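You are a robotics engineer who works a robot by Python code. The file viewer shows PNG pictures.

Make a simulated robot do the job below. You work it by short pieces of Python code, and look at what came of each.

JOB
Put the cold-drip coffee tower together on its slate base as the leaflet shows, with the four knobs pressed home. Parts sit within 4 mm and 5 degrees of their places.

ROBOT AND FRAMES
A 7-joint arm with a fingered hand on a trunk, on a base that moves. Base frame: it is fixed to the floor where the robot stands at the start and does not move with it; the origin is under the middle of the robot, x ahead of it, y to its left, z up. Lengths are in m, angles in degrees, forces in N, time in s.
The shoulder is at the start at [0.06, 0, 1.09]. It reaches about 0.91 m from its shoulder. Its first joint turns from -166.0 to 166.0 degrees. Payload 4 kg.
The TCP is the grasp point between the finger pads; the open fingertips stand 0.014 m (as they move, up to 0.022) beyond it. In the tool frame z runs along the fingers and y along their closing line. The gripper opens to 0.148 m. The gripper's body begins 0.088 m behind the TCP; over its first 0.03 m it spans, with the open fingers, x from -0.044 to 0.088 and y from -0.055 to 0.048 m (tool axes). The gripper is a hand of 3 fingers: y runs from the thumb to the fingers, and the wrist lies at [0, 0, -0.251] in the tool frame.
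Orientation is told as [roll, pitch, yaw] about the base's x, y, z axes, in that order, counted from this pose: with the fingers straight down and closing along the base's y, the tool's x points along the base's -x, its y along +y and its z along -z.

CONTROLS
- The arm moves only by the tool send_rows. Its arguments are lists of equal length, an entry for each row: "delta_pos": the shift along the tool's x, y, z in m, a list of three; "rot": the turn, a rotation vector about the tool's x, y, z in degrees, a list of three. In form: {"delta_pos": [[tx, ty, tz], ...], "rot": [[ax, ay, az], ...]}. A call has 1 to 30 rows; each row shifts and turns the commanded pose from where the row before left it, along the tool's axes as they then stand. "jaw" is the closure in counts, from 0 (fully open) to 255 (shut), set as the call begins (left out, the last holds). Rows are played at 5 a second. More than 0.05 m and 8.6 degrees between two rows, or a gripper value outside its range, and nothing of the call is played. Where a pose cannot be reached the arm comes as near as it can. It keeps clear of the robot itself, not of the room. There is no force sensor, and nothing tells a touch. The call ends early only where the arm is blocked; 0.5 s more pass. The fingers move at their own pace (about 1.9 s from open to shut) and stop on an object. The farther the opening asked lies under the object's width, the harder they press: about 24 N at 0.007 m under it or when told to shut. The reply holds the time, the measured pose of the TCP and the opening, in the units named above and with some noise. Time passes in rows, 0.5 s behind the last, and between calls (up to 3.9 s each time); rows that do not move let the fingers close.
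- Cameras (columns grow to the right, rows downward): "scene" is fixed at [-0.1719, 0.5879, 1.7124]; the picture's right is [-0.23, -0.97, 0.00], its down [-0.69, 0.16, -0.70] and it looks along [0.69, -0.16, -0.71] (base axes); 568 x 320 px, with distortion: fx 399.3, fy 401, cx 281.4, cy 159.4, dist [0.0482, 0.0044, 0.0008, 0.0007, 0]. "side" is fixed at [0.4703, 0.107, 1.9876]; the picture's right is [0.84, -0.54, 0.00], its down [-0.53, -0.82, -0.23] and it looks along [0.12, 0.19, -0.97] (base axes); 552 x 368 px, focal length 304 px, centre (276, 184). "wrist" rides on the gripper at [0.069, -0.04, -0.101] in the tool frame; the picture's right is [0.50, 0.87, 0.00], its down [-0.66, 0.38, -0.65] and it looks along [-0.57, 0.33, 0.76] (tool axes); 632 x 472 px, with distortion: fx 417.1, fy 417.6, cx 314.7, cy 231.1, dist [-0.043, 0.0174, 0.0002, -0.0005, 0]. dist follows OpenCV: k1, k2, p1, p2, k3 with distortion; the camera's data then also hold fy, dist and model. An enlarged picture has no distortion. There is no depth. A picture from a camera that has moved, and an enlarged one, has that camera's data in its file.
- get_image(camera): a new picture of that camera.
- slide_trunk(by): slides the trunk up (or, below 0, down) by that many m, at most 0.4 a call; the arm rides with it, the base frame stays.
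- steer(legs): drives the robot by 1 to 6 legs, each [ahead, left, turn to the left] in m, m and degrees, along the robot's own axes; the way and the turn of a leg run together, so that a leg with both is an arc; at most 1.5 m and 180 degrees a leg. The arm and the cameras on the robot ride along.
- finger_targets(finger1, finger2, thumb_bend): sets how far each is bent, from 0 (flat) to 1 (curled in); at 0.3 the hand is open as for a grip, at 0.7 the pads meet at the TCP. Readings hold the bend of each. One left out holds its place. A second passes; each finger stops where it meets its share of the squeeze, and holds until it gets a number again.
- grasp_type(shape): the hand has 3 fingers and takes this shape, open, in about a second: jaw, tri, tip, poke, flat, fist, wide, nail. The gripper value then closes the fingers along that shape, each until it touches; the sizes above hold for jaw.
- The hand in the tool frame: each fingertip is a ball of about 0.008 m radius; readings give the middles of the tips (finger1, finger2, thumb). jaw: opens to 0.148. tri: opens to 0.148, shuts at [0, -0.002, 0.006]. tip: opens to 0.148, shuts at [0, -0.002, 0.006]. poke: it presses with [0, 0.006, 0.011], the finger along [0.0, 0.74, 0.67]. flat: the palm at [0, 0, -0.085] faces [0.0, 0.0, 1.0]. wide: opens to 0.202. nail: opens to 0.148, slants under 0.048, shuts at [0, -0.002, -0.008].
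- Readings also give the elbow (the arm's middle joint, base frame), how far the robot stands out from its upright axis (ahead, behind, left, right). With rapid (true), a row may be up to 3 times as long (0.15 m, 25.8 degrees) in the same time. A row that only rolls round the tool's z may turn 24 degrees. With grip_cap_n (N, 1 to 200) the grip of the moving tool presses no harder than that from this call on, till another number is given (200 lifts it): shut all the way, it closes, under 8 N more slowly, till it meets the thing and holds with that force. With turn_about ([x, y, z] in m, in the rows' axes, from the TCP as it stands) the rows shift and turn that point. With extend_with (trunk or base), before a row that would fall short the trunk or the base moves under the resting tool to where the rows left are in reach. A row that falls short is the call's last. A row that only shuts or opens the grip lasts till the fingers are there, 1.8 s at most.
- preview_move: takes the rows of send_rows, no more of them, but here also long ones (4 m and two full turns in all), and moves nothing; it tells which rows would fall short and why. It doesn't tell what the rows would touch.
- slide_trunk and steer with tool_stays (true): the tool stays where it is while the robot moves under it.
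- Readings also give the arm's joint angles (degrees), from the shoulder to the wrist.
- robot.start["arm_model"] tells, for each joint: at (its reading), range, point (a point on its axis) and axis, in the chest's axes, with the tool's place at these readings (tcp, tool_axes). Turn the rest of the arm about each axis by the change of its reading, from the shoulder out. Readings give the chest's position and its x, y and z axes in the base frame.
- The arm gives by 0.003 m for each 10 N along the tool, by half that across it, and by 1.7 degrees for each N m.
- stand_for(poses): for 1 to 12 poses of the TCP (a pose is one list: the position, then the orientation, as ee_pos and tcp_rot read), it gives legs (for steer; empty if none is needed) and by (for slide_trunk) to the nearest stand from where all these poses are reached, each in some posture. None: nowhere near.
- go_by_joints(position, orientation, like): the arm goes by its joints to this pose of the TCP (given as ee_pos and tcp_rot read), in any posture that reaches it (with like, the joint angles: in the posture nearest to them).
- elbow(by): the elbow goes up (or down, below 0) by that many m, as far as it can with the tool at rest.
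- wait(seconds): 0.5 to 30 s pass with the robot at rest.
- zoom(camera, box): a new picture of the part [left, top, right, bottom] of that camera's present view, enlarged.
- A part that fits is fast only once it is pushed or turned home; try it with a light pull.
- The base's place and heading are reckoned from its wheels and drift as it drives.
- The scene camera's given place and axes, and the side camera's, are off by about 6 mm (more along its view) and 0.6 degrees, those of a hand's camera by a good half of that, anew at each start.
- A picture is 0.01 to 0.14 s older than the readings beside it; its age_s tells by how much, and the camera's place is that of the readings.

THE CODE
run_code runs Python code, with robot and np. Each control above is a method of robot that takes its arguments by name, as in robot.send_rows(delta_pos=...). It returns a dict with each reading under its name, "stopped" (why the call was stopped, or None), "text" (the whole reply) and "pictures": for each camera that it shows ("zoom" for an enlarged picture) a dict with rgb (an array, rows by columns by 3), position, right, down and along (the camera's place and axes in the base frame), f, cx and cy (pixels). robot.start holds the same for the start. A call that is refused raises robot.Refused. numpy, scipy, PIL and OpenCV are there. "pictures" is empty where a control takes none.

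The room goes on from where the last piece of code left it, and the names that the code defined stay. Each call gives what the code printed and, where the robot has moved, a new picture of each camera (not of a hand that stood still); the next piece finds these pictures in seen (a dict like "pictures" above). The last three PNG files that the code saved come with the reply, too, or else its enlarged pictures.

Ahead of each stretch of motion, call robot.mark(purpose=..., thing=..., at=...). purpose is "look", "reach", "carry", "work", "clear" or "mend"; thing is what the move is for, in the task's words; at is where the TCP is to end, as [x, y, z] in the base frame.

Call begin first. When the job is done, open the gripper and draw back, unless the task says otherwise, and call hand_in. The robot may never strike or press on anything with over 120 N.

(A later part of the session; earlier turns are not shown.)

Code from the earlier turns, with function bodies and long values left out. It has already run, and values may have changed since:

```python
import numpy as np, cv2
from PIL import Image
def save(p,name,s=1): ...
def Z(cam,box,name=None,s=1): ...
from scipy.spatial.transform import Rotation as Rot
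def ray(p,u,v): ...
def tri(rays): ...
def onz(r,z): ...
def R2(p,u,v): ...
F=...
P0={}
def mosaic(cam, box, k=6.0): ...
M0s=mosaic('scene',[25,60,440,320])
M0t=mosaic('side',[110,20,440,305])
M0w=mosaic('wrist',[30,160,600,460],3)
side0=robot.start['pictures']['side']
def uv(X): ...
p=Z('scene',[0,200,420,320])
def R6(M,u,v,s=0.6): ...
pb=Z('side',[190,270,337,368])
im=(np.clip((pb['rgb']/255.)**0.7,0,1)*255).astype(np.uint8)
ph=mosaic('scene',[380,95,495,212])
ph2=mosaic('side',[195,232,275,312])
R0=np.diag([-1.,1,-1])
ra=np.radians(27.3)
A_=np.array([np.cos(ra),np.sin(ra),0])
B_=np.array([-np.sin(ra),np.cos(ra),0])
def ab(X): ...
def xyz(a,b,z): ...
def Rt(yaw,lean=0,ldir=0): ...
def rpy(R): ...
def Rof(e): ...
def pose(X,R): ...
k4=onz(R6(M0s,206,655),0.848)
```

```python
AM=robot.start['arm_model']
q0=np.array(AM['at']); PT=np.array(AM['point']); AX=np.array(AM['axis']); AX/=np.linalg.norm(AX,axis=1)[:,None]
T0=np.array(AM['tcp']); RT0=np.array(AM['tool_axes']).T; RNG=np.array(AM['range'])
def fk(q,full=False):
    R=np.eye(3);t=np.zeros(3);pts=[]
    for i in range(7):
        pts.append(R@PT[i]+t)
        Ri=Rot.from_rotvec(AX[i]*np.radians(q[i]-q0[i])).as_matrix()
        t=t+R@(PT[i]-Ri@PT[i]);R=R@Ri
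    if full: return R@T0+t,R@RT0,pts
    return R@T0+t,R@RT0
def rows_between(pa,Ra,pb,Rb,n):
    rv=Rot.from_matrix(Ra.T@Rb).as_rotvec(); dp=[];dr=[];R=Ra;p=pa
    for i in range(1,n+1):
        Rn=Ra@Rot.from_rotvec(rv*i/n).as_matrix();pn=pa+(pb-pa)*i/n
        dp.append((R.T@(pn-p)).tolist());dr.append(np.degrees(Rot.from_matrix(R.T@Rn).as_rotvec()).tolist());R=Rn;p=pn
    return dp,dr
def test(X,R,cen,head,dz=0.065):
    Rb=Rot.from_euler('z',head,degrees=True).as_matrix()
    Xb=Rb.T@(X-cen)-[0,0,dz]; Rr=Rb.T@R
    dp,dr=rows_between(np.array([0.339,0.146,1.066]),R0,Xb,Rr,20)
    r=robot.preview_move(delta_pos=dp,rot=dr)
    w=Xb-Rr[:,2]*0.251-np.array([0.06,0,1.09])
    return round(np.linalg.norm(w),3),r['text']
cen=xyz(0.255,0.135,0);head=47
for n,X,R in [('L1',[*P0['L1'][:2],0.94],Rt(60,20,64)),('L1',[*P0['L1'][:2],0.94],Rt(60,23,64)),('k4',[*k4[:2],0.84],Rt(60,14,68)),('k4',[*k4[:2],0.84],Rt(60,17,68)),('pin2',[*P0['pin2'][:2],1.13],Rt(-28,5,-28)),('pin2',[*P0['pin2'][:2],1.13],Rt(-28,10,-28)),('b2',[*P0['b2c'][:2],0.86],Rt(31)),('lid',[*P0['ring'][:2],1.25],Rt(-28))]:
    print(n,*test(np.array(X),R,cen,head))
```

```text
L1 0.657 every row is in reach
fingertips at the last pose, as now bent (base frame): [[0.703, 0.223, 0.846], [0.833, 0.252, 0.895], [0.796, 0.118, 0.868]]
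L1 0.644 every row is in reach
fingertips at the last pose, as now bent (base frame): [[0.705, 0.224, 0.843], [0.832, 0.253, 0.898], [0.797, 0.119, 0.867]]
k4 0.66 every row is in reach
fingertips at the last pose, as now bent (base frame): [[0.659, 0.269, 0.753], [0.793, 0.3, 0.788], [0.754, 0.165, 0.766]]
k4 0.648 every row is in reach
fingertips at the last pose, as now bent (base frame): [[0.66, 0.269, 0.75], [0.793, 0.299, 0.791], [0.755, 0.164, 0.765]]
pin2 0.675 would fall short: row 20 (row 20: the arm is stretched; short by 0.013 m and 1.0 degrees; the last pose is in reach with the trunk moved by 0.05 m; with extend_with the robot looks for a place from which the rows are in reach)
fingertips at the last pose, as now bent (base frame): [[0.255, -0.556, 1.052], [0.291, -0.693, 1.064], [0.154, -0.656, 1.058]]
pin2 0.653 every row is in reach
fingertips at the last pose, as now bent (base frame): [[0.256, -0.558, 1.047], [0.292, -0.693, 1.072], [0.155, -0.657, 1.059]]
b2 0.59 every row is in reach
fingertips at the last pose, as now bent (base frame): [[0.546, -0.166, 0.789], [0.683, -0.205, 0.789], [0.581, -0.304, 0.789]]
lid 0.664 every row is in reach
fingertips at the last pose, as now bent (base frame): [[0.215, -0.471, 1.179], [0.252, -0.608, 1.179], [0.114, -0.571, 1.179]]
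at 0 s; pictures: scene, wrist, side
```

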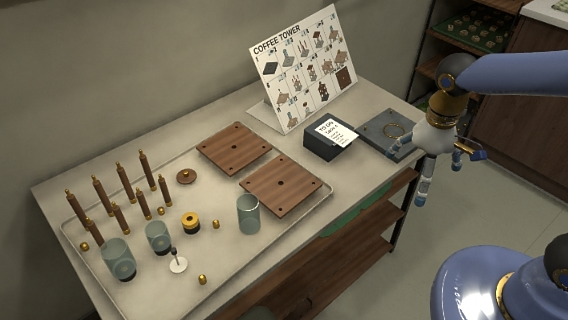

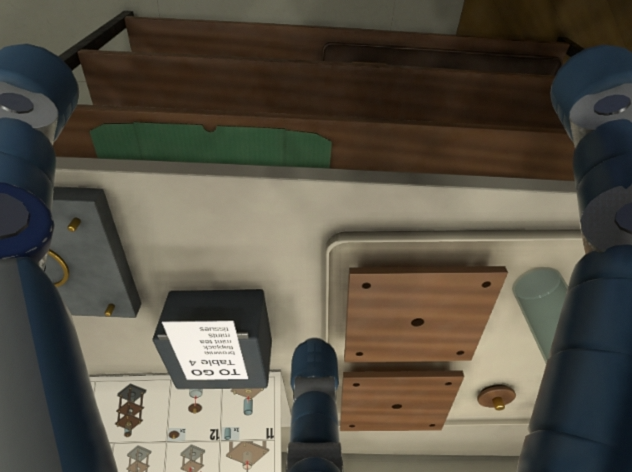

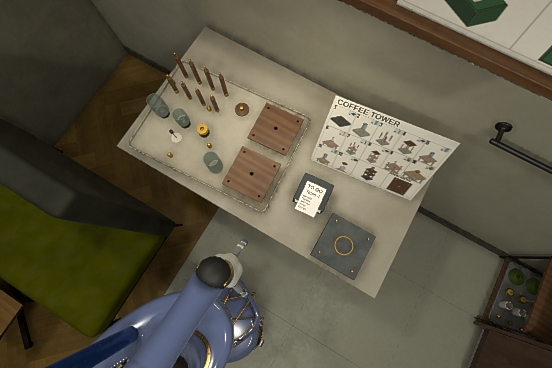

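```python
LOG=[]
def rd(r):
    d={k:r[k] for k in r if k not in('pictures','text')}; LOG.append(d)
    print('t',d.get('time_s'),'pos',d.get('ee_pos'),'rot',d.get('tcp_rot'),'w',d.get('width'),'stop',d.get('stopped'),'q',d.get('joint angles'),'chest',d.get('chest position'))
    return r
cen=xyz(0.265,0.14,0); th=np.radians(42)
d=cen[:2]-0.06*np.array([np.cos(th),np.sin(th)])
Mx=np.array([[np.sin(th),-(1-np.cos(th))],[1-np.cos(th),np.sin(th)]])/th
leg=np.linalg.solve(Mx,d); print(d,leg)
Rb=Rot.from_euler('z',th).as_matrix()
robot.mark(purpose='reach',thing='glass carafe',at=(cen+Rb@np.array([0.339,0.146,1.066])).tolist())
r=robot.steer(legs=[[float(leg[0]),float(leg[1]),42.0]]); print(r['text']); rd(r)
```

```text
[0.1267 0.2058] [0.1964 0.1501]
time_s: 2.4
ee_pos: [0.287, 0.5399, 1.0657]
tcp_rot: [0.1, -0.1, 41.4]
width: 0.1481
shape: jaw
bend: [0.3, 0.3, 0.3]
fingertips: [[0.0704, 0.0407, 0.0066], [-0.0708, 0.0404, 0.0057], [0.0002, -0.0819, 0.0061]]
joint angles: [-24.4, -4.6, 3.1, 121.2, 0.2, 63.4, -62.6]
elbow: [0.1787, 0.2557, 1.4275]
trunk travel left (down, up): [-0.525, 0.065]
robot x, y, heading: [0.1243, 0.2066, 41.2]
stands out: [0.422, 0.336, 0.336, 0.326]
chest position: [0.1273, 0.2063, 1.0893]
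chest axes: [[0.7502, 0.6612, 0.0001], [-0.6612, 0.7502, 0.0002], [0.0, -0.0002, 1.0]]
t 2.4 pos [0.287, 0.5399, 1.0657] rot [0.1, -0.1, 41.4] w 0.1481 stop None q [-24.4, -4.6, 3.1, 121.2, 0.2, 63.4, -62.6] chest [0.1273, 0.2063, 1.0893]
at 2 s; pictures: scene, wrist, side
```

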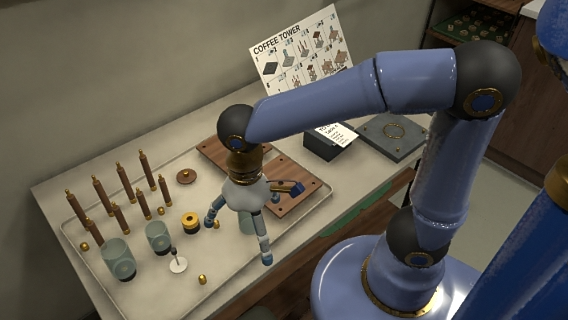

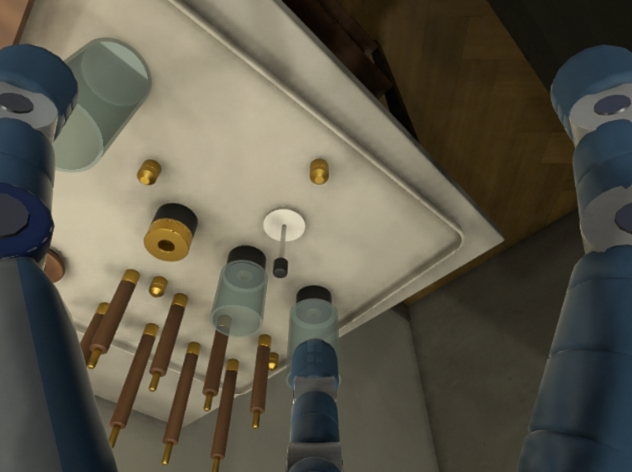

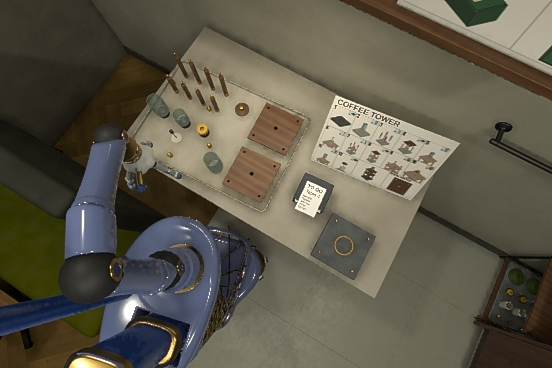

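```python
pb=Z('side',[130,195,310,315]); im=(np.clip((pb['rgb']/255.)**0.6,0,1)*255).astype(np.uint8); Image.fromarray(im).resize((1104,736),Image.LANCZOS).save('a.png')
pc=Z('scene',[230,170,497,320]); im=(np.clip((pc['rgb']/255.)**0.6,0,1)*255).astype(np.uint8); Image.fromarray(im).resize((1136,638),Image.LANCZOS).save('b.png')
M1w=mosaic('wrist',[40,30,360,472],3); save(M1w,'c.png',0.8)
print({k:v for k,v in M1w.items() if k!='rgb'})
```

```text
{'position': array([0.2613, 0.4655, 1.1666]), 'right': array([-0.9471,  0.3208, -0.0029]), 'down': array([0.2411, 0.7176, 0.6535]), 'along': array([ 0.2118,  0.6182, -0.757 ]), 'f': 1251.3000000000002, 'cx': 842.2330370370371, 'cy': 616.9061246300561, 'cam': 'wrist'}
at 2 s; pictures: a.png, b.png, c.png
```

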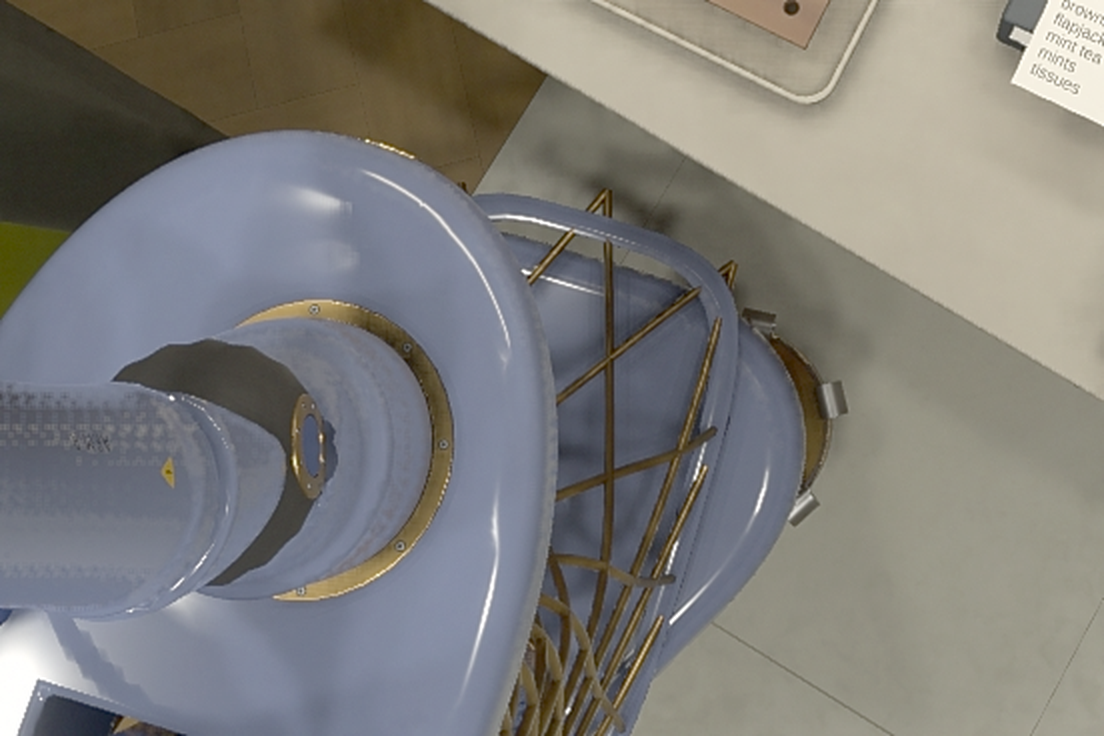

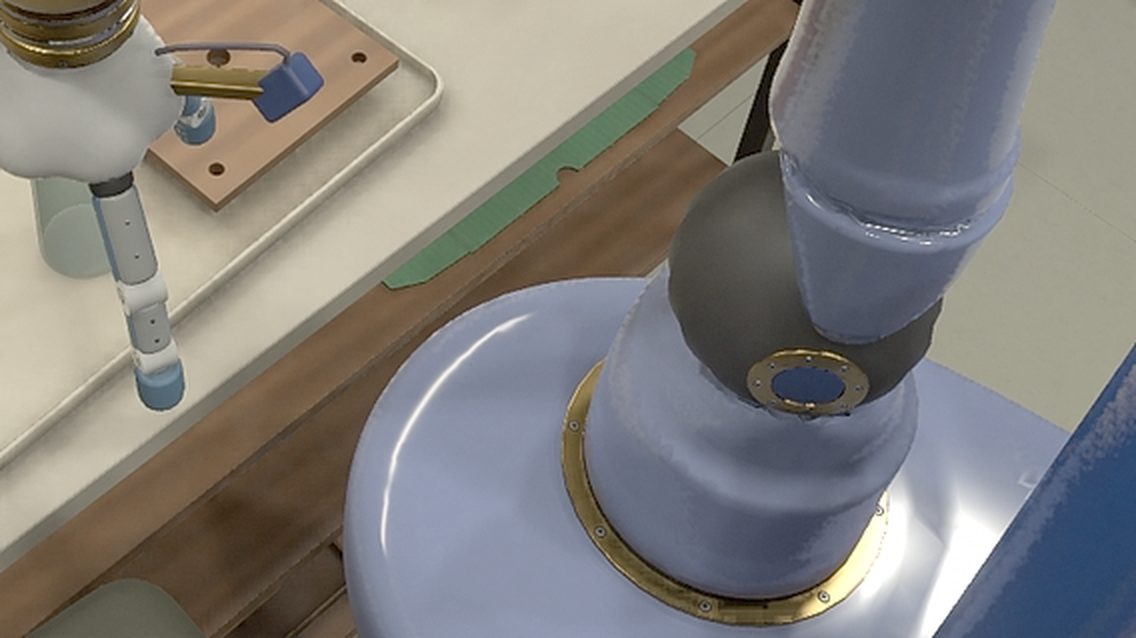

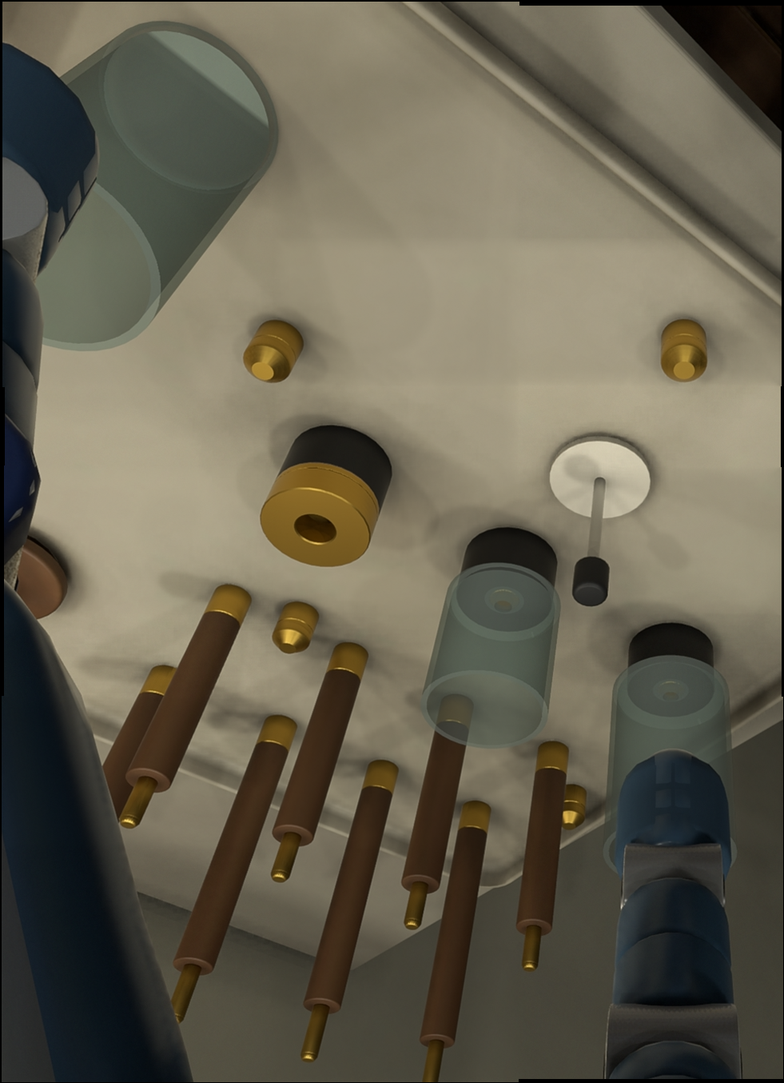

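```python
def sray(u,v): return ray(side0,u,v)
c1=np.array([0.1273,0.2063,0]);Rb1=Rot.from_euler('z',41.4,degrees=True).as_matrix()
def body(r): return Rb1.T@(r[0]-c1),Rb1.T@r[1]
for n,(a,b) in dict(A=((493,172),(608,190)),B=((553,360),(736,263)),wheel=((545,480),(830,430))).items():
    r0=sray(190+a[0]/7.51,270+a[1]/7.51); r1=ray(pb,b[0]/2,b[1]/2)
    X,e=tri([r0,body(r1)]);print(n,X,e,'room now',ab(c1+Rb1@X))
for z in (0.05,0.1,0.2,0.3):
    print(z,[ab(onz(ray(pb,u/2,v/2),z))[:2] for u,v in [(608,190),(736,263),(775,312),(845,385),(690,250)]])
print('dome',[ab(onz(ray(pb,u/2,v/2),0.95))[:2] for u,v in [(400,150),(470,195),(510,250),(300,130),(200,148)]])
print(ab(c1))
```

```text
A [ 0.2704 -0.0029  0.2618] [np.float64(0.0006944207716687395), np.float64(0.0006944207716688646)] room now [0.4707 0.188  0.2618]
B [ 0.239  -0.1342  0.2512] [np.float64(0.001444618558704919), np.float64(0.0014446185587050804)] room now [0.4723 0.053  0.2512]
wheel [ 0.1175 -0.2577 -0.1366] [np.float64(0.01348367144903573), np.float64(0.01348367144903572)] room now [ 0.3845 -0.0964 -0.1366]
0.05 [array([0.4719, 0.2256]), array([0.4744, 0.0725]), array([0.4521, 0.0126]), array([ 0.4255, -0.0857]), array([0.462 , 0.1202])]
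0.1 [array([0.4718, 0.2167]), array([0.4742, 0.0675]), array([0.4525, 0.0092]), array([ 0.4265, -0.0866]), array([0.4622, 0.114 ])]
0.2 [array([0.4715, 0.1988]), array([0.4738, 0.0576]), array([0.4533, 0.0023]), array([ 0.4287, -0.0884]), array([0.4624, 0.1016])]
0.3 [array([0.4712, 0.181 ]), array([0.4734, 0.0476]), array([ 0.454 , -0.0046]), array([ 0.4308, -0.0902]), array([0.4627, 0.0891])]
dome [array([0.4305, 0.1768]), array([0.429 , 0.1295]), array([0.4148, 0.094 ]), array([0.4119, 0.2312]), array([0.3757, 0.2738])]
[0.2077 0.1249 0.    ]
at 2 s; pictures: none, as the robot has not moved
```

```python
robot.mark(purpose='reach',thing='glass carafe',at=[0.333,0.585,1.13])
r=rd(robot.steer(legs=[[0.064,0.004,0.0]])); print(r['stands out'],r['robot x, y, heading'])
M2w=mosaic('wrist',[40,30,380,472],3)
r=rd(robot.slide_trunk(by=0.065)); print(r['text'])
M3w=mosaic('wrist',[40,30,380,472],3)
for M in (M2w,M3w): print({k:v for k,v in M.items() if k!='rgb'})
save(M3w,'a.png',0.8)
```

```text
t 3.7 pos [0.3303, 0.5851, 1.0646] rot [0.1, -0.1, 41.4] w 0.1481 stop None q [-24.4, -4.6, 3.1, 121.2, 0.3, 63.4, -62.6] chest [0.1734, 0.251, 1.0889]
[0.422, 0.33, 0.336, 0.326] [0.1713, 0.2509, 41.2]
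t 5.1 pos [0.3317, 0.5849, 1.1302] rot [0.1, -0.1, 41.4] w 0.1481 stop None q [-24.3, -4.7, 3.2, 121.0, 0.3, 63.7, -62.6] chest [0.1735, 0.2513, 1.1529]
time_s: 5.1
ee_pos: [0.3317, 0.5849, 1.1302]
tcp_rot: [0.1, -0.1, 41.4]
width: 0.1481
shape: jaw
bend: [0.3, 0.3, 0.3]
fingertips: [[0.0704, 0.0407, 0.0066], [-0.0708, 0.0404, 0.0057], [0.0002, -0.0819, 0.0061]]
joint angles: [-24.3, -4.7, 3.2, 121.0, 0.3, 63.7, -62.6]
elbow: [0.2191, 0.2973, 1.492]
trunk travel left (down, up): [-0.59, 0.0]
robot x, y, heading: [0.1711, 0.2507, 41.2]
stands out: [0.422, 0.33, 0.336, 0.326]
chest position: [0.1735, 0.2513, 1.1529]
chest axes: [[0.7504, 0.661, 0.0], [-0.661, 0.7504, -0.0001], [-0.0001, 0.0, 1.0]]
{'position': array([0.3053, 0.5101, 1.1655]), 'right': array([-0.9475,  0.3197, -0.0011]), 'down': array([0.2412, 0.7172, 0.6538]), 'along': array([ 0.2098,  0.6193, -0.7566]), 'f': 1251.3000000000002, 'cx': 842.2330370370371, 'cy': 616.9061246300561, 'cam': 'wrist'}
{'position': array([0.3042, 0.5104, 1.2297]), 'right': array([-0.9479,  0.3184,  0.0004]), 'down': array([0.241 , 0.7166, 0.6545]), 'along': array([ 0.2081,  0.6206, -0.756 ]), 'f': 1251.3000000000002, 'cx': 842.2330370370371, 'cy': 616.9061246300561, 'cam': 'wrist'}
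at 5 s; pictures: scene, wrist, side, a.png
```

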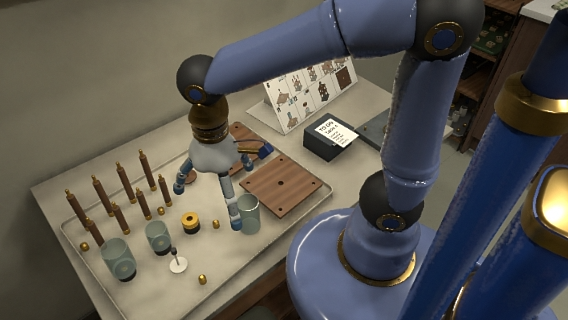

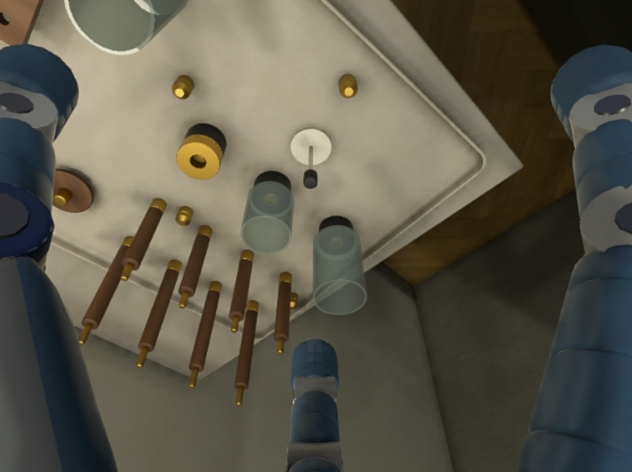

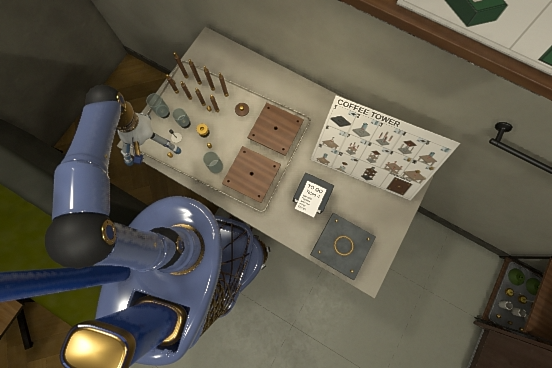

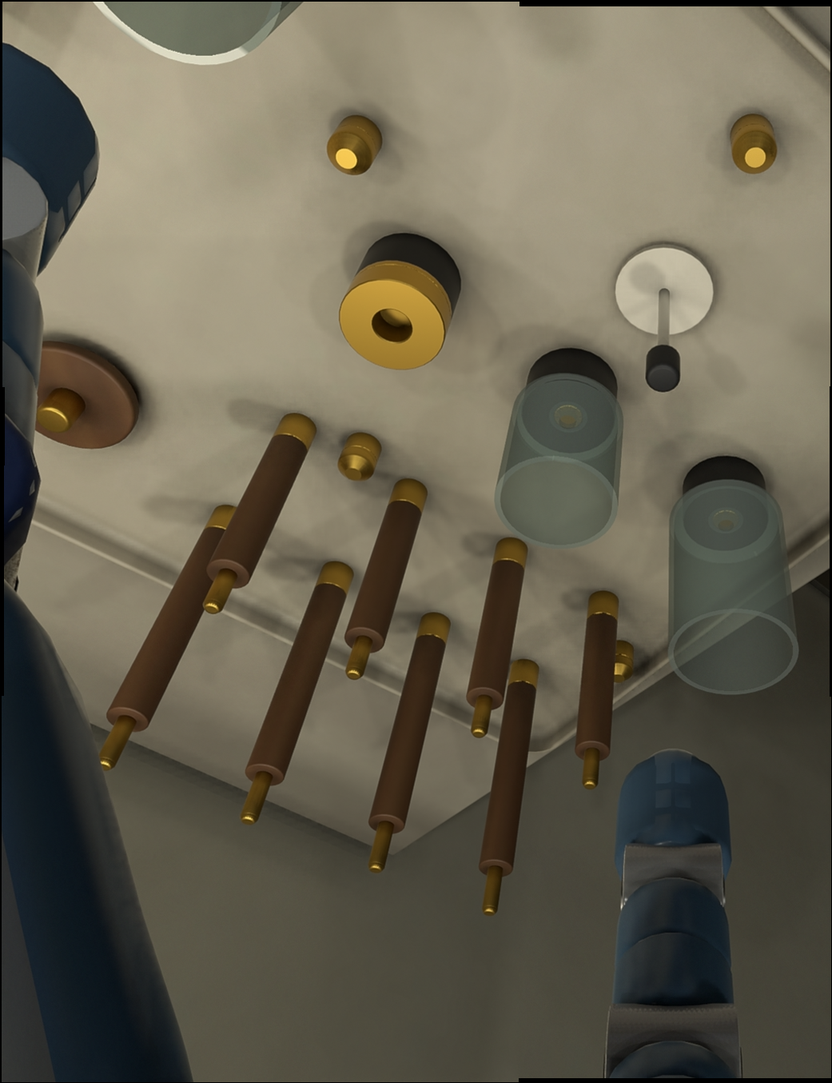

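```python
lib=r'''
import numpy as np, cv2, time, pickle
from PIL import Image
from scipy.spatial.transform import Rotation as Rot
from scipy.optimize import least_squares
from scipy.ndimage import map_coordinates
def camR(p):
    R=np.array([p['right'],p['down'],p['along']]).T; u,s,vt=np.linalg.svd(R); return u@vt
def withpose(p,o,R):
    q=dict(p); q.update(position=o,right=R[:,0],down=R[:,1],along=R[:,2]); return q
def proj(p,X):
    d=np.asarray(X)-p['position']; z=d@p['along']
    return np.stack([p['cx']+p['f']*(d@p['right'])/z,p['cy']+p['f']*(d@p['down'])/z],-1)
def nrm(p,u,v): return np.array([(u-p['cx'])/p['f'],(v-p['cy'])/p['f']])
def contour(model,X,Rm,cam,step=0.0012):
    # model: ('ring',r,z,vis) ('side',r,z0,z1) ('line',a,b) ; returns points, tangents, index of the primitive
    c=Rm.T@(cam-X); ph=np.arctan2(c[1],c[0]); dh=np.hypot(c[0],c[1]); P=[];T=[];I=[]
    for i,m in enumerate(model):
        if m[0]=='ring':
            r,z,vis=m[1:4]; n=m[4] if len(m)>4 else 40
            al=np.arccos(np.clip(r/max(dh,1e-6),-1,1)); al=max(al,1e-3)
            s=(np.arange(n)+.5)/n
            t={'all':s*2*np.pi,'front':ph-al+2*al*s,'back':ph+al+(2*np.pi-2*al)*s}[vis]
            P.append(np.stack([r*np.cos(t),r*np.sin(t),0*t+z],1));T.append(np.stack([-np.sin(t),np.cos(t),0*t],1));I+=[i]*n
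        elif m[0]=='side':
            r,z0,z1=m[1:4]; n=m[4] if len(m)>4 else 14
            al=np.arccos(np.clip(r/max(dh,1e-6),-1,1)); z=z0+(z1-z0)*(np.arange(n)+.5)/n
            for sg in(1,-1):
                t=ph+sg*al;P.append(np.stack([0*z+r*np.cos(t),0*z+r*np.sin(t),z],1));T.append(np.tile([0,0,sg],(n,1)));I+=[i]*n
        elif m[0]=='line':
            a,b=np.array(m[1]),np.array(m[2]); n=m[3] if len(m)>3 else 30; s=(np.arange(n)+.5)/n
            P.append(a+(b-a)*s[:,None]);T.append(np.tile((b-a)/np.linalg.norm(b-a),(n,1)));I+=[i]*n
        elif m[0]=='hole':
            x,y,z,r=m[1:5]; n=m[5] if len(m)>5 else 30; t=(np.arange(n)+.5)/n*2*np.pi
            P.append(np.stack([x+r*np.cos(t),y+r*np.sin(t),0*t+z],1));T.append(np.stack([-np.sin(t),np.cos(t),0*t],1));I+=[i]*n
    return np.concatenate(P)@Rm.T+X,np.concatenate(T)@Rm.T,np.array(I)
def c2d(p,model,X,Rm=np.eye(3)):
    P,T,I=contour(model,np.asarray(X,float),Rm,np.asarray(p['position']))
    a=proj(p,P);t=proj(p,P+T*1e-4)-a;t/=np.linalg.norm(t,axis=1)[:,None]+1e-12
    return a,np.stack([t[:,1],-t[:,0]],1),I
def prep(p):
    if '_g' not in p:
        im=np.sqrt(p['rgb'].astype(np.float32)+4)
        l=im.mean(2,keepdims=True); im=l+(im-l)*2.5
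        p['_g']=cv2.GaussianBlur(im,(0,0),0.9)
    return p['_g']
def samp(g,xy):
    sh=xy.shape[:-1]; xy=(xy.reshape(-1,2)-0.5).astype(np.float32); n=len(xy); pad=(-n)%1000
    xy=np.concatenate([xy,np.zeros((pad,2),np.float32)]).reshape(-1,1000,2)
    return cv2.remap(g,xy[...,0].copy(),xy[...,1].copy(),cv2.INTER_LINEAR,borderMode=cv2.BORDER_REPLICATE).reshape(-1,3)[:n].reshape(*sh,3)
def inside(p,a,m=3):
    h,w=p['rgb'].shape[:2]; return (a[:,0]>m)&(a[:,0]<w-m)&(a[:,1]>m)&(a[:,1]<h-m)
def edges(p,a,n,w):
    g=prep(p); s=np.arange(-w-1,w+1.01,0.5)
    v=samp(g,a[:,None,:]+n[:,None,:]*s[None,:,None])
    G=np.linalg.norm(v[:,3:]-v[:,:-3],axis=2); sc=(s[3:]+s[:-3])/2
    pk=np.zeros_like(G,bool);pk[:,1:-1]=(G[:,1:-1]>=G[:,:-2])&(G[:,1:-1]>=G[:,2:])
    k=np.argmax(G*pk*np.exp(-0.5*(sc/(0.8*w))**2),1);ok=pk[np.arange(len(a)),k];k=np.clip(k,1,len(sc)-2);i=np.arange(len(a))
    y0,y1,y2=G[i,k-1],G[i,k],G[i,k+1];d=np.clip(0.5*(y0-y2)/(y0-2*y1+y2-1e-9),-1,1)
    return sc[k]+0.5*d,y1*ok*inside(p,a)
def coarse(p,a,n,N,cap=0.8):
    g=prep(p); st=max(1.0,N/20.); r=np.arange(-N,N+.01,st); S=np.stack(np.meshgrid(r,r),-1).reshape(-1,2)
    ok=inside(p,a); a=a[ok];n=n[ok]
    if len(a)<8: return np.zeros(2),0
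    xy=a[None]+S[:,None]; h=max(1.0,st*0.75)
    G=np.linalg.norm(samp(g,xy+n*h)-samp(g,xy-n*h),axis=2)
    sc=np.minimum(G,cap).mean(1); k=np.argmax(sc*(1-0.05*(S**2).sum(1)/N**2)); return S[k],sc[k]
def locate(p,model,X,N=10,Rm=np.eye(3),scale=False,w=2.5,cap=0.8):
    # where the model's origin lies in the picture
    a,n,I=c2d(p,model,X,Rm); c=proj(p,np.asarray(X,float)); sh=np.zeros(2); k=0.
    if N>0: sh,_=coarse(p,a,n,N,cap)
    cen=a.mean(0)
    for it in range(5):
        ww=w*(1.6 if it<2 else 1); cur=a+sh+k*(a-cen); e,s=edges(p,cur,n,ww)
        J=np.c_[n,((a-cen)*n).sum(1)] if scale else n
        wt=np.minimum(s,cap)/cap*(s>0.1); d=np.zeros(J.shape[1])
        for j in range(4):
            r=e-J@d; W=wt/(1+(r/(0.35*w))**2); d=np.linalg.solve(J.T@(J*W[:,None])+1e-6*np.eye(J.shape[1]),J.T@(W*e))
        sh=sh+d[:2]
        if scale:k+=d[2]
    r=e-J@d; good=(s>0.1)&(np.abs(r)<0.5*w)
    return dict(uv=c+sh+k*(c-cen),shift=sh,k=k,frac=good.mean(),rms=np.sqrt(np.mean(r[good]**2)) if good.any() else 9,pts=a+sh+k*(a-cen),good=good)
def mfit(pics,fun,x0,sig,ws=(4,3,2,2),cap=0.8,shifts=None):
    # fun(x)-> list of (model,X,Rm); edges of all pictures together
    x=np.array(x0,float);x0=x.copy();sig=np.array(sig,float)
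    def all2d(x,p):
        o=[c2d(p,*m) for m in fun(x)]; return np.concatenate([a[0] for a in o]),np.concatenate([a[1] for a in o])
    for w in ws:
        Js=[];es=[];wts=[];info=[]
        for ip,p in enumerate(pics):
            a,n=all2d(x,p); sh=0 if shifts is None else shifts[ip]; e,s=edges(p,a+sh,n,w)
            J=np.stack([((all2d(x+np.eye(len(x))[j]*sig[j]*1e-3,p)[0]-a)*n).sum(1)*1e3 for j in range(len(x))],1)
            Js.append(J);es.append(e);wts.append(np.minimum(s,cap)/cap*(s>0.1))
        J=np.concatenate(Js);e=np.concatenate(es);wt=np.concatenate(wts);d=np.zeros(len(x))
        for j in range(6):
            r=e-J@d;W=wt/(1+(r/(0.3*w))**2)*0.5;H=J.T@(J*W[:,None])+np.eye(len(x));d=np.linalg.solve(H,J.T@(W*e)-(x-x0)/sig)
        x=x+d*sig
    r=e-J@d;good=(wt>0)&(np.abs(r)<0.5*w)
    return x,np.sqrt(np.diag(np.linalg.inv(H)))*sig,good.mean(),np.sqrt(np.mean(r[good]**2))
def tile(p,pts=None,c=None,half=None,size=300,good=None,txt='',gamma=0.8,dot=1):
    if c is None: c=(pts.min(0)+pts.max(0))/2
    if half is None: half=(pts.max(0)-pts.min(0)).max()*0.62+4
    s=size/(2*half); M=np.array([[s,0,-0.5+s*(0.5-(c[0]-half))],[0,s,-0.5+s*(0.5-(c[1]-half))]])
    src=p['rgb'] if s>0.7 else cv2.GaussianBlur(p['rgb'],(0,0),0.4/s)
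    im=cv2.warpAffine(src,M,(size,size),flags=cv2.INTER_CUBIC); im=np.ascontiguousarray(((im/255.)**gamma*255).astype(np.uint8))
    if pts is not None:
        for i,q in enumerate(pts):
            u=((q-(np.array(c)-half))*s-0.5)*16
            if np.all(np.abs(u)<1e6): cv2.circle(im,(int(u[0]),int(u[1])),int(dot*12),(0,255,0) if good is None or good[i] else (255,0,0),-1,cv2.LINE_AA,4)
    cv2.putText(im,txt,(3,13),cv2.FONT_HERSHEY_SIMPLEX,0.45,(255,255,255),1,cv2.LINE_AA)
    return im
def sheet(ims,name,cols=4):
    h,w=ims[0].shape[:2]; cols=min(cols,len(ims)); rows=(len(ims)+cols-1)//cols; o=np.zeros((rows*h,cols*w,3),np.uint8)
    for i,m in enumerate(ims): o[i//cols*h:i//cols*h+h,i%cols*w:i%cols*w+w]=m
    Image.fromarray(o).save(name)
'''
open('lib1.py','w').write(lib); exec(lib)
# ---- joint adjustment
VIEW={}; OBS={}   # OBS[(view,landmark)]=(x,y,sigma) in the camera's unit plane
def addview(n,p,kind,frame='C'): VIEW[n]=dict(o=np.array(p['position'],float),R=camR(p),kind=kind,frame=frame,d=np.zeros(6))
addview('scene',M0s,'fix','A');addview('side',M0t,'fix','A');addview('w0',M0w,'w','A');addview('w1',M1w,'w','B');addview('w2',M2w,'w');addview('w3',M3w,'w')
HE=np.zeros(6); FR={'A':np.zeros(3),'B':np.zeros(3),'C':np.zeros(3)}
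LM={k:v.copy() for k,v in P0.items()}
for k,rs in F.items():
    for o,d in rs:
        n=min(('scene','side','w0'),key=lambda n:np.linalg.norm(VIEW[n]['o']-o)); c=VIEW[n]['R'].T@d
        OBS[(n,k)]=(c[0]/c[2],c[1]/c[2],0.0006)
for n,M,dd in [('w3',M3w,dict(k1=(346,158),k2=(755,157),valve=(392,324),filtop=(662,377),filbot=(664,292),g1bot=(568,415),g1top=(557,501),g2bot=(725,520),g2top=(733,652),S4=(212,608),S3=(355,674),S2=(480,732),S1=(590,784),L4=(106,765),L3=(249,819),L2=(377,868),L1=(490,911),lid=(55,418),k3=(356,472))),
               ('w1',M1w,dict(k1=(263,371),k2=(684,370),valve=(315,528),filtop=(590,594),filbot=(599,481),g1bot=(504,600),g1top=(485,708),g2bot=(671,691),S4=(129,821),S3=(281,877),S2=(413,925),S1=(530,967),L2=(310,1057),k3=(292,647)))]:
    for k,(u,v) in dd.items(): OBS[(n,k)]=(*nrm(M,u/.8,v/.8),0.0015)
SAMEZ=[['L1','L2','L3','L4'],['S1','S2','S3','S4'],['k1','k2','k3','k4'],['b1c','b1h','b1h2','b1h3','b1h4','b2c','b2h','b2h2','b2h3','b2h4'],['pin1','pin2','pin3','pin4']]
SAMEXY=[['filtop','filbot'],['g1top','g1bot'],['g2top','g2bot'],['cartop','carbot']]
VN=[0.0007,0.0015]
def vpose(v,he,d,fr):
    o,R=v['o'],v['R']
    if v['kind']=='w': o=o+R@he[:3];R=R@Rot.from_rotvec(he[3:]).as_matrix()
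    o=o+R@d[:3];R=R@Rot.from_rotvec(d[3:]).as_matrix()
    if v['frame']!='C':
        c,s=np.cos(fr[2]),np.sin(fr[2]);Rz=np.array([[c,-s,0],[s,c,0],[0,0,1]]);o=Rz@o+[fr[0],fr[1],0];R=Rz@R
    return o,R
def cal(p,n):
    v=VIEW[n];return withpose(p,*vpose(v,HE,v['d'],FR[v['frame']]))
EXTRA=[]
def BA(verbose=True):
    global HE,COV
    from scipy.sparse import lil_matrix
    vs=list(VIEW); ls=sorted({k for _,k in OBS}); vi={n:i for i,n in enumerate(vs)}; li={n:i for i,n in enumerate(ls)}
    keys=list(OBS); ov=np.array([vi[a] for a,b in keys]); ol=np.array([li[b] for a,b in keys]); ob=np.array([OBS[k] for k in keys])
    x0=np.concatenate([HE,FR['A'],FR['B']]+[VIEW[n]['d'] for n in vs]+[LM[k] for k in ls]); nv=len(vs)
    O=np.array([VIEW[n]['o'] for n in vs]);RR=np.array([VIEW[n]['R'] for n in vs]);isw=np.array([VIEW[n]['kind']=='w' for n in vs],float)[:,None]
    fA=np.array([VIEW[n]['frame']=='A' for n in vs],float)[:,None];fB=np.array([VIEW[n]['frame']=='B' for n in vs],float)[:,None]
    sv=np.array([VIEW[n].get('sig',[VN[0]]*3+[VN[1]]*3) if VIEW[n]['kind']=='w' else [.005,.005,.01,.008,.008,.008] for n in vs])
    L0=np.array([LM[k] for k in ls])
    def res(x,rob=None):
        he=x[:6];D=x[12:12+6*nv].reshape(-1,6);L=x[12+6*nv:].reshape(-1,3)
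        o=O+np.einsum('nij,nj->ni',RR,isw*he[:3]);R=RR@Rot.from_rotvec(isw*he[3:]).as_matrix()
        o=o+np.einsum('nij,nj->ni',R,D[:,:3]);R=R@Rot.from_rotvec(D[:,3:]).as_matrix()
        fr=fA*x[6:9]+fB*x[9:12];Rz=Rot.from_rotvec(fr*[0,0,1]).as_matrix();o=np.einsum('nij,nj->ni',Rz,o)+fr*[1,1,0];R=Rz@R
        c=np.einsum('nji,nj->ni',R[ov],L[ol]-o[ov]); e=(c[:,:2]/c[:,2:]-ob[:,:2])/ob[:,2:]
        if rob=='e': return e
        out=[(e*wt[:,None]).ravel(),he/([.003,.003,.005,.005,.005,.005]),x[6:9]/[.006,.006,.008],x[9:12]/[.003,.003,.004],(D/sv).ravel(),((L-L0)/0.05).ravel()]
        for g in SAMEZ:
            z=np.array([L[li[k],2] for k in g if k in li])
            if len(z): out.append((z-z.mean())/0.0001)
        for a,b in SAMEXY:
            if a in li and b in li: out.append((L[li[a],:2]-L[li[b],:2])/0.0003)
        for f in EXTRA: out.append(f(he,lambda k:L[li[k]]))
        return np.concatenate(out)
    x=x0.copy();wt=np.ones(len(keys))
    for it in range(5):
        r=res(x);J=np.stack([(res(x+np.eye(1,len(x),j)[0]*1e-6)-r)/1e-6 for j in range(len(x))],1)
        H=J.T@J;x=x-np.linalg.solve(H,J.T@r)
        e=np.linalg.norm(res(x,'e'),axis=1);wt=1/np.sqrt(1+(e/3)**2)
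    COV=np.linalg.inv(H);sd=np.sqrt(np.diag(COV))
    HE=x[:6];FR['A']=x[6:9];FR['B']=x[9:12]
    for i,n in enumerate(vs): VIEW[n]['d']=x[12+6*i:18+6*i]
    for i,k in enumerate(ls): LM[k]=x[12+6*nv+3*i:15+6*nv+3*i]
    global LSD; LSD={k:sd[12+6*nv+3*i:15+6*nv+3*i] for i,k in enumerate(ls)}
    if verbose:
        print('HE mm',HE[:3]*1e3,'deg',np.degrees(HE[3:]),'sd',sd[:3]*1e3,np.degrees(sd[3:6]));print('rms',np.sqrt(np.mean(np.minimum(e,5)**2/2)).round(2),'bad',[(keys[i],round(float(e[i]),1)) for i in np.argsort(-e)[:6] if e[i]>3])
def pviews(ns=None):
    for n in ns or VIEW: print(n,(VIEW[n]['d'][:3]*1e3).round(2),np.degrees(VIEW[n]['d'][3:]).round(3))
BA();pviews();print(FR)
for k in LM: print(k,LM[k],LSD[k]*1e3)
```

```text
HE mm [-0.0126 -1.1357 -0.3763] deg [ 0.1974 -0.008  -0.1923] sd [2.3679 2.3901 3.3932] [0.1206 0.1669 0.1643]
rms 0.42 bad []
scene [ 1.59 -1.98 -4.49] [-0.029  0.066  0.301]
side [ 0.63 -0.43  2.22] [0.181 0.052 0.09 ]
w0 [ 0.07 -0.13  0.12] [0.004 0.027 0.003]
w1 [ 0.07  0.   -0.03] [ 0.003 -0.002 -0.004]
w2 [0. 0. 0.] [0. 0. 0.]
w3 [-0.15  0.07 -0.09] [ 0.01  -0.026 -0.017]
{'A': array([-0.0027,  0.0015,  0.0041]), 'B': array([-0.0014,  0.0001,  0.0015]), 'C': array([0., 0., 0.])}
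L1 [0.5466 0.9432 0.9839] [3.492  4.0736 3.6094]
L2 [0.58   0.8879 0.9839] [3.5224 3.8826 3.6089]
L3 [0.6134 0.8325 0.9839] [3.5863 3.723  3.609 ]
L4 [0.6466 0.7769 0.9839] [3.6709 3.594  3.6088]
S1 [0.4787 0.902  0.95  ] [3.2349 3.8459 3.6838]
S2 [0.5119 0.8467 0.95  ] [3.2559 3.6596 3.6834]
S3 [0.5453 0.7914 0.95  ] [3.3067 3.5048 3.683 ]
S4 [0.5789 0.7357 0.95  ] [3.3876 3.3853 3.6826]
lid [0.6663 0.6809 0.854 ] [3.8148 3.4935 4.0661]
valve [0.4853 0.6793 0.8676] [3.0916 3.2006 4.0548]
k1 [0.475  0.6156 0.8489] [3.0215 3.071  4.0694]
k2 [0.3236 0.6655 0.8488] [2.6892 3.0154 4.0697]
k3 [0.5531 0.7565 0.8488] [3.4342 3.5237 4.0698]
filtop [0.3795 0.7191 0.8994] [2.8149 3.183  3.9005]
filbot [0.3796 0.7192 0.8318] [2.8275 3.189  4.1995]
g1bot [0.4391 0.7559 0.8524] [2.9907 3.3284 4.0979]
g1top [0.4391 0.7559 0.9127] [2.9812 3.3238 3.8435]
g2bot [0.3877 0.8415 0.8524] [2.9826 3.5778 4.1205]
g2top [0.3876 0.8416 0.9391] [2.9723 3.5722 3.7946]
cartop [0.4531 0.5281 0.9311] [2.906  2.9594 3.7814]
carbot [0.4531 0.5281 0.8287] [2.9125 2.9678 4.0569]
b1c [0.5546 0.4193 0.8604] [3.2561 3.1581 3.9394]
b1h [0.5773 0.5095 0.8604] [3.3117 3.1414 3.9399]
b1h2 [0.645  0.3971 0.8604] [3.6642 3.354  3.9401]
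b1h3 [0.5327 0.3291 0.8604] [3.2701 3.2823 3.9394]
b1h4 [0.4647 0.4416 0.8604] [2.9489 3.017  3.9386]
b1k1 [0.5826 0.5347 0.8605] [3.3573 3.1768 3.981 ]
b1k2 [0.671  0.3911 0.8599] [3.8267 3.4338 4.0245]
b1k3 [0.5267 0.3036 0.8597] [3.3353 3.3686 3.9961]
b1k4 [0.4392 0.4479 0.8601] [2.9096 3.0337 3.9358]
b2c [0.734  0.5274 0.8604] [4.0631 3.4866 3.9411]
b2h [0.6435 0.5495 0.8604] [3.5982 3.2757 3.9409]
pin1 [0.7248 0.0961 0.8624] [4.318  4.3375 4.0469]
pin2 [ 0.785  -0.0204  0.8624] [4.7601 4.9406 4.0486]
pin3 [0.6089 0.0357 0.8624] [3.9347 4.4167 4.0471]
ring [0.6967 0.0075 0.8535] [4.3767 4.6886 4.3599]
sl1 [0.7346 0.1269 0.8483] [4.3392 4.2368 4.1308]
sl2 [ 0.816  -0.0306  0.8485] [4.9972 5.0715 4.5361]
sl3 [0.5791 0.0457 0.8455] [3.8664 4.3362 4.1677]
sl3b [0.5741 0.047  0.8306] [4.2673 4.365  4.6773]
at 5 s; pictures: none, as the robot has not moved
```

```python
PIC={'scene':M0s,'side':M0t,'w0':M0w,'w1':M1w,'w2':M2w,'w3':M3w}
for p in PIC.values(): prep(p)
def CP(*ns): return [cal(PIC[n],n) for n in ns]
I3=np.eye(3)
def m_post(H,r=.010,hp=.024,rp=.004,hf=.016,ch=.0012):  # origin: top of the pin
    return [('side',rp,-hp+.005,-ch,8),('ring',rp-ch,0,'back',8),('ring',r,-hp,'back',10),('ring',r,-hp,'front',10),('side',r,-H+.001,-hp-.002,30),('ring',r,-H,'front',16),('ring',r,-H+hf,'front',10)]
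def m_knob(r=.0095,H=.022,hc=.006,rt=.004): # origin: top
    return [('ring',rt,0,'all',16),('side',r,-H,-hc,8),('ring',r,-H,'front',16),('ring',r,-hc,'all',24)]
def m_glass(r,H,t=.002): # origin: middle of the rim
    return [('ring',r,0,'all',60),('side',r,-H,0,16),('ring',r,-H,'front',30)]
ims=[]
def dofit(name,views,fun,x0,sig,ws=(4,3,2,2),show=2):
    ps=CP(*views); x,sd,fr,rms=mfit(ps,fun,x0,sig,ws); print(name,(x*1e3).round(1),'sd',(sd*1e3).round(2),round(fr,2),round(rms,2))
    for p,v in list(zip(ps,views))[:show]:
        a=np.concatenate([c2d(p,*m)[0] for m in fun(x)]); ims.append(tile(p,a,txt=name+' '+v,size=300))
    return x
s3=[.002]*3
xL=dofit('L2',['w3','scene','side','w1','w2'],lambda x:[(m_post(*x[3:]),x[:3],I3)],[*LM['L2'],.156,.010,.025,.004,.016],s3+[.003,.001,.003,.001,.003])
xS=dofit('S3',['w3','scene','side','w1','w2'],lambda x:[(m_post(*x[3:]),x[:3],I3)],[*LM['S3'],.122,.010,.022,.004,.016],s3+[.003,.001,.003,.001,.003])
xk=dofit('k2',['w1','scene','side','w3','w2'],lambda x:[(m_knob(*x[3:]),x[:3],I3)],[*LM['k2'],.0095,.022,.006,.004],s3+[.001,.003,.002,.001])
xc=dofit('car',['scene','side','w1'],lambda x:[(m_glass(*x[3:]),x[:3],I3)],[*LM['cartop'],.030,.104],s3+[.002,.003],ws=(6,4,3,2))
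x1=dofit('g1',['w1','scene','side','w3','w2'],lambda x:[(m_glass(*x[3:]),x[:3],I3)],[*LM['g1top'],.0275,.064],s3+[.002,.003],ws=(6,4,3,2))
x2=dofit('g2',['w3','scene','side'],lambda x:[(m_glass(*x[3:]),x[:3],I3)],[*LM['g2top'],.031,.090],s3+[.002,.003],ws=(6,4,3,2))
sheet(ims,'a.png')
```

```text
L2 [580.5 888.2 983.7 156.5   8.8  23.2   3.8  17.4] sd [0.09 0.09 0.21 0.27 0.04 0.24 0.08 0.28] 0.69 0.45
S3 [545.6 791.5 951.1 123.9   8.8  20.4   3.8  17.5] sd [0.08 0.07 0.18 0.24 0.04 0.2  0.07 0.26] 0.8 0.43
k2 [323.3 665.5 849.1   8.8  22.6   5.3   4. ] sd [0.06 0.08 0.23 0.05 0.31 0.26 0.08] 0.8 0.44
car [453.2 528.3 930.8  28.9 102.5] sd [0.09 0.05 0.16 0.04 0.22] 0.88 0.32
g1 [438.8 756.2 914.1  25.9  68.8] sd [0.07 0.08 0.11 0.04 0.42] 0.67 0.36
g2 [387.4 841.7 939.9  28.8  95.2] sd [0.07 0.09 0.14 0.04 0.4 ] 0.83 0.44
at 5 s; pictures: a.png
```

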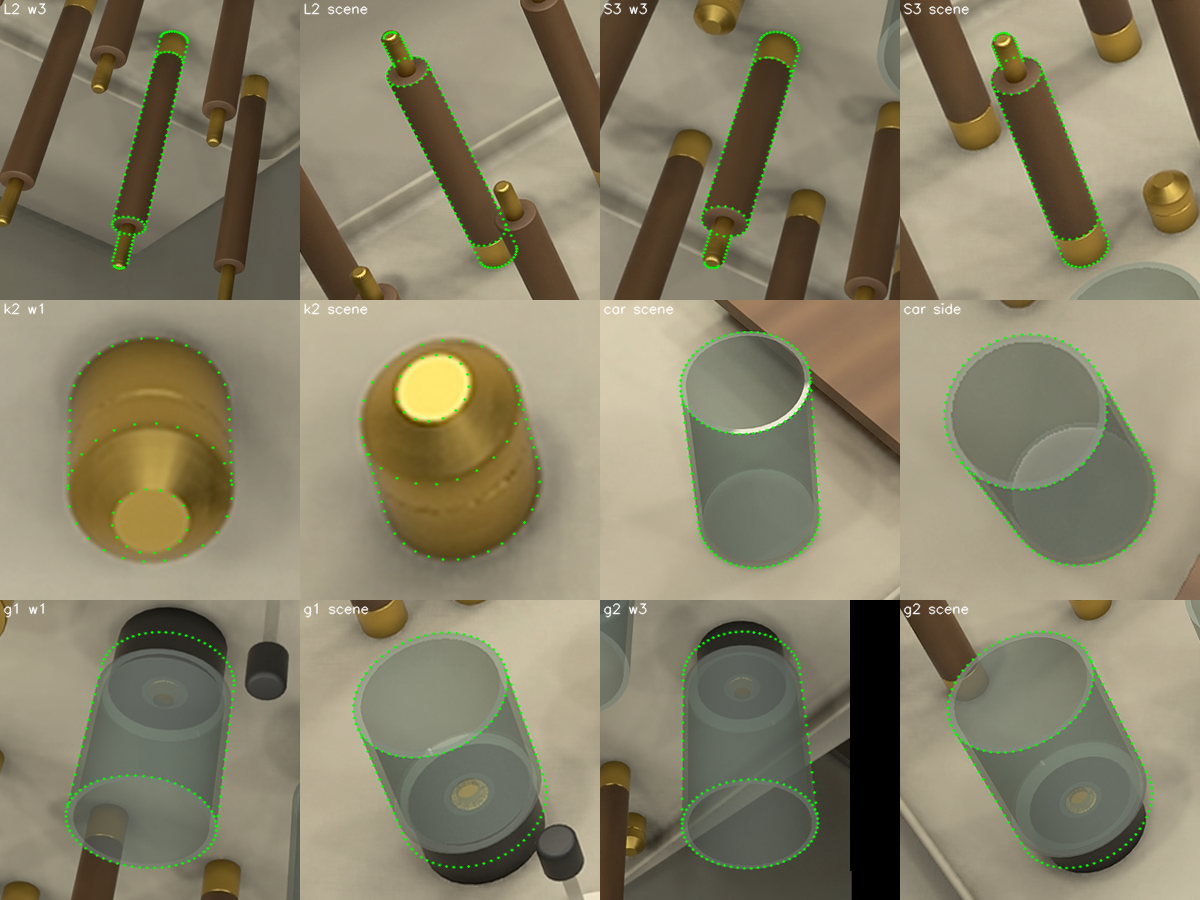

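```python
ims=[]
x1=dofit('g1',['w1','scene','side','w3','w2'],lambda x:[(m_glass(*x[3:]),x[:3],I3)],[*x1[:3],.026,.061],s3+[.002,.003],ws=(3,3,2),show=1)
x2=dofit('g2',['w3','scene','side'],lambda x:[(m_glass(*x[3:]),x[:3],I3)],[*x2[:3],.029,.087],s3+[.002,.003],ws=(3,3,2),show=1)
def m_valve(r=.023,H=.016,rh=.008): return [('ring',r,0,'all',50),('ring',rh,0,'all',24),('side',r,-H,0,6),('ring',r,-H,'front',24)]
xv=dofit('valve',['w1','scene','side','w3','w2'],lambda x:[(m_valve(*x[3:]),x[:3],I3)],[*LM['valve'],.022,.016,.008],s3+[.002,.003,.001],ws=(6,4,3,2))
def m_fil(rk=.007,hk=.016,rd=.022,H=.068,t=.003): return [('ring',rk-.0005,0,'back',12),('side',rk,-hk,0,8),('ring',rk,-hk,'front',12),('ring',rd,-H,'back',24),('ring',rd,-H-t,'front',24)]
xf=dofit('filter',['w1','scene','side','w3','w2'],lambda x:[(m_fil(*x[3:]),x[:3],I3)],[*LM['filtop'],.007,.016,.022,.068,.003],s3+[.002,.003,.002,.002,.001],ws=(6,4,3,2))
def m_lid(rk=.008,hk=.016,rd=.029,t=.005): return [('ring',rk-.0005,0,'back',12),('side',rk,-hk,0,8),('ring',rk,-hk,'front',12),('ring',rd,-hk,'back',24),('ring',rd,-hk-t,'front',24)]
xl=dofit('lid',['w0','scene','side','w3'],lambda x:[(m_lid(*x[3:]),x[:3],I3)],[*LM['lid'],.0075,.016,.029,.004],s3+[.002,.003,.002,.002],ws=(6,4,3,2))
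def Rz(a): return Rot.from_euler('z',a).as_matrix()
def m_board(s=.0658,rh=.005,rc=.008,w=.0843):
    m=[('hole',sx*s,sy*s,0,rh) for sx in(1,-1) for sy in(1,-1)]+[('hole',0,0,0,rc)]
    c=[(w,w,0),(-w,w,0),(-w,-w,0),(w,-w,0)]
    return m+[('line',c[i],c[(i+1)%4]) for i in range(4)]
xb1=dofit('b1',['w0','scene','side'],lambda x:[(m_board(*x[4:]),x[:3],Rz(x[3]))],[*LM['b1c'],np.radians(31.2),.0657,.005,.008,.0843],s3+[.01,.001,.001,.001,.001],show=1)
xb2=dofit('b2',['w0','scene','side'],lambda x:[(m_board(*x[4:]),x[:3],Rz(x[3]))],[*LM['b2c'],np.radians(31.2),.0657,.005,.008,.0843],s3+[.01,.001,.001,.001,.001],show=1)
def m_pin(h=.014,r=.004,ch=.0012): return [('side',r,-h,-ch,8),('ring',r-ch,0,'back',8),('ring',r,-h,'front',10)]
def slate(x):
    R=Rz(x[3]);s=x[4]
    return [(m_pin(x[5],x[6]),x[:3]+R@[sx*s,sy*s,x[5]],I3) for sx in(1,-1) for sy in(1,-1)]+[([('ring',x[7],x[9],'all',50),('ring',x[8],x[9],'all',50)],x[:3],I3)]
xs=dofit('slate',['w0','scene','side'],slate,[*LM['ring'][:2],.8484,np.radians(27.4),.0657,.014,.004,.035,.031,.003],s3+[.01,.001,.002,.001,.001,.001,.002],show=3)
sheet(ims,'a.png')
print(np.degrees([xb1[3],xb2[3],xs[3]]))
```

```text
g1 [438.8 756.3 914.1  25.9  59.7] sd [0.06 0.07 0.11 0.03 0.15] 0.82 0.33
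g2 [387.4 841.7 939.9  28.8  85.6] sd [0.07 0.08 0.13 0.04 0.23] 0.99 0.43
valve [485.2 679.4 867.8  21.7  15.9   8.2] sd [0.1  0.09 0.16 0.05 0.17 0.08] 0.75 0.47
filter [379.1 719.3 900.4   6.8  14.2  21.7  67.8   0.9] sd [0.06 0.08 0.22 0.06 0.31 0.1  0.31 0.42] 0.8 0.39
lid [666.3 681.  855.3   7.6  16.2  29.5   5.5] sd [0.12 0.09 0.21 0.08 0.26 0.12 0.3 ] 0.88 0.35
b1 [554.5 419.1 860.8 542.8  65.6   4.9   7.9  84.4] sd [0.06 0.05 0.07 0.56 0.05 0.04 0.09 0.05] 0.97 0.3
b2 [733.4 526.9 860.9 542.6  65.7   4.9   7.9  84.5] sd [0.08 0.06 0.07 0.68 0.06 0.05 0.11 0.06] 0.98 0.33
slate [697.3   7.4 849.5 473.9  65.6  14.1   3.6  34.4  30.8   0.6] sd [0.13 0.08 0.21 0.86 0.07 0.28 0.07 0.11 0.11 0.22] 0.6 0.55
[31.1008 31.0908 27.1552]
at 5 s; pictures: a.png
```

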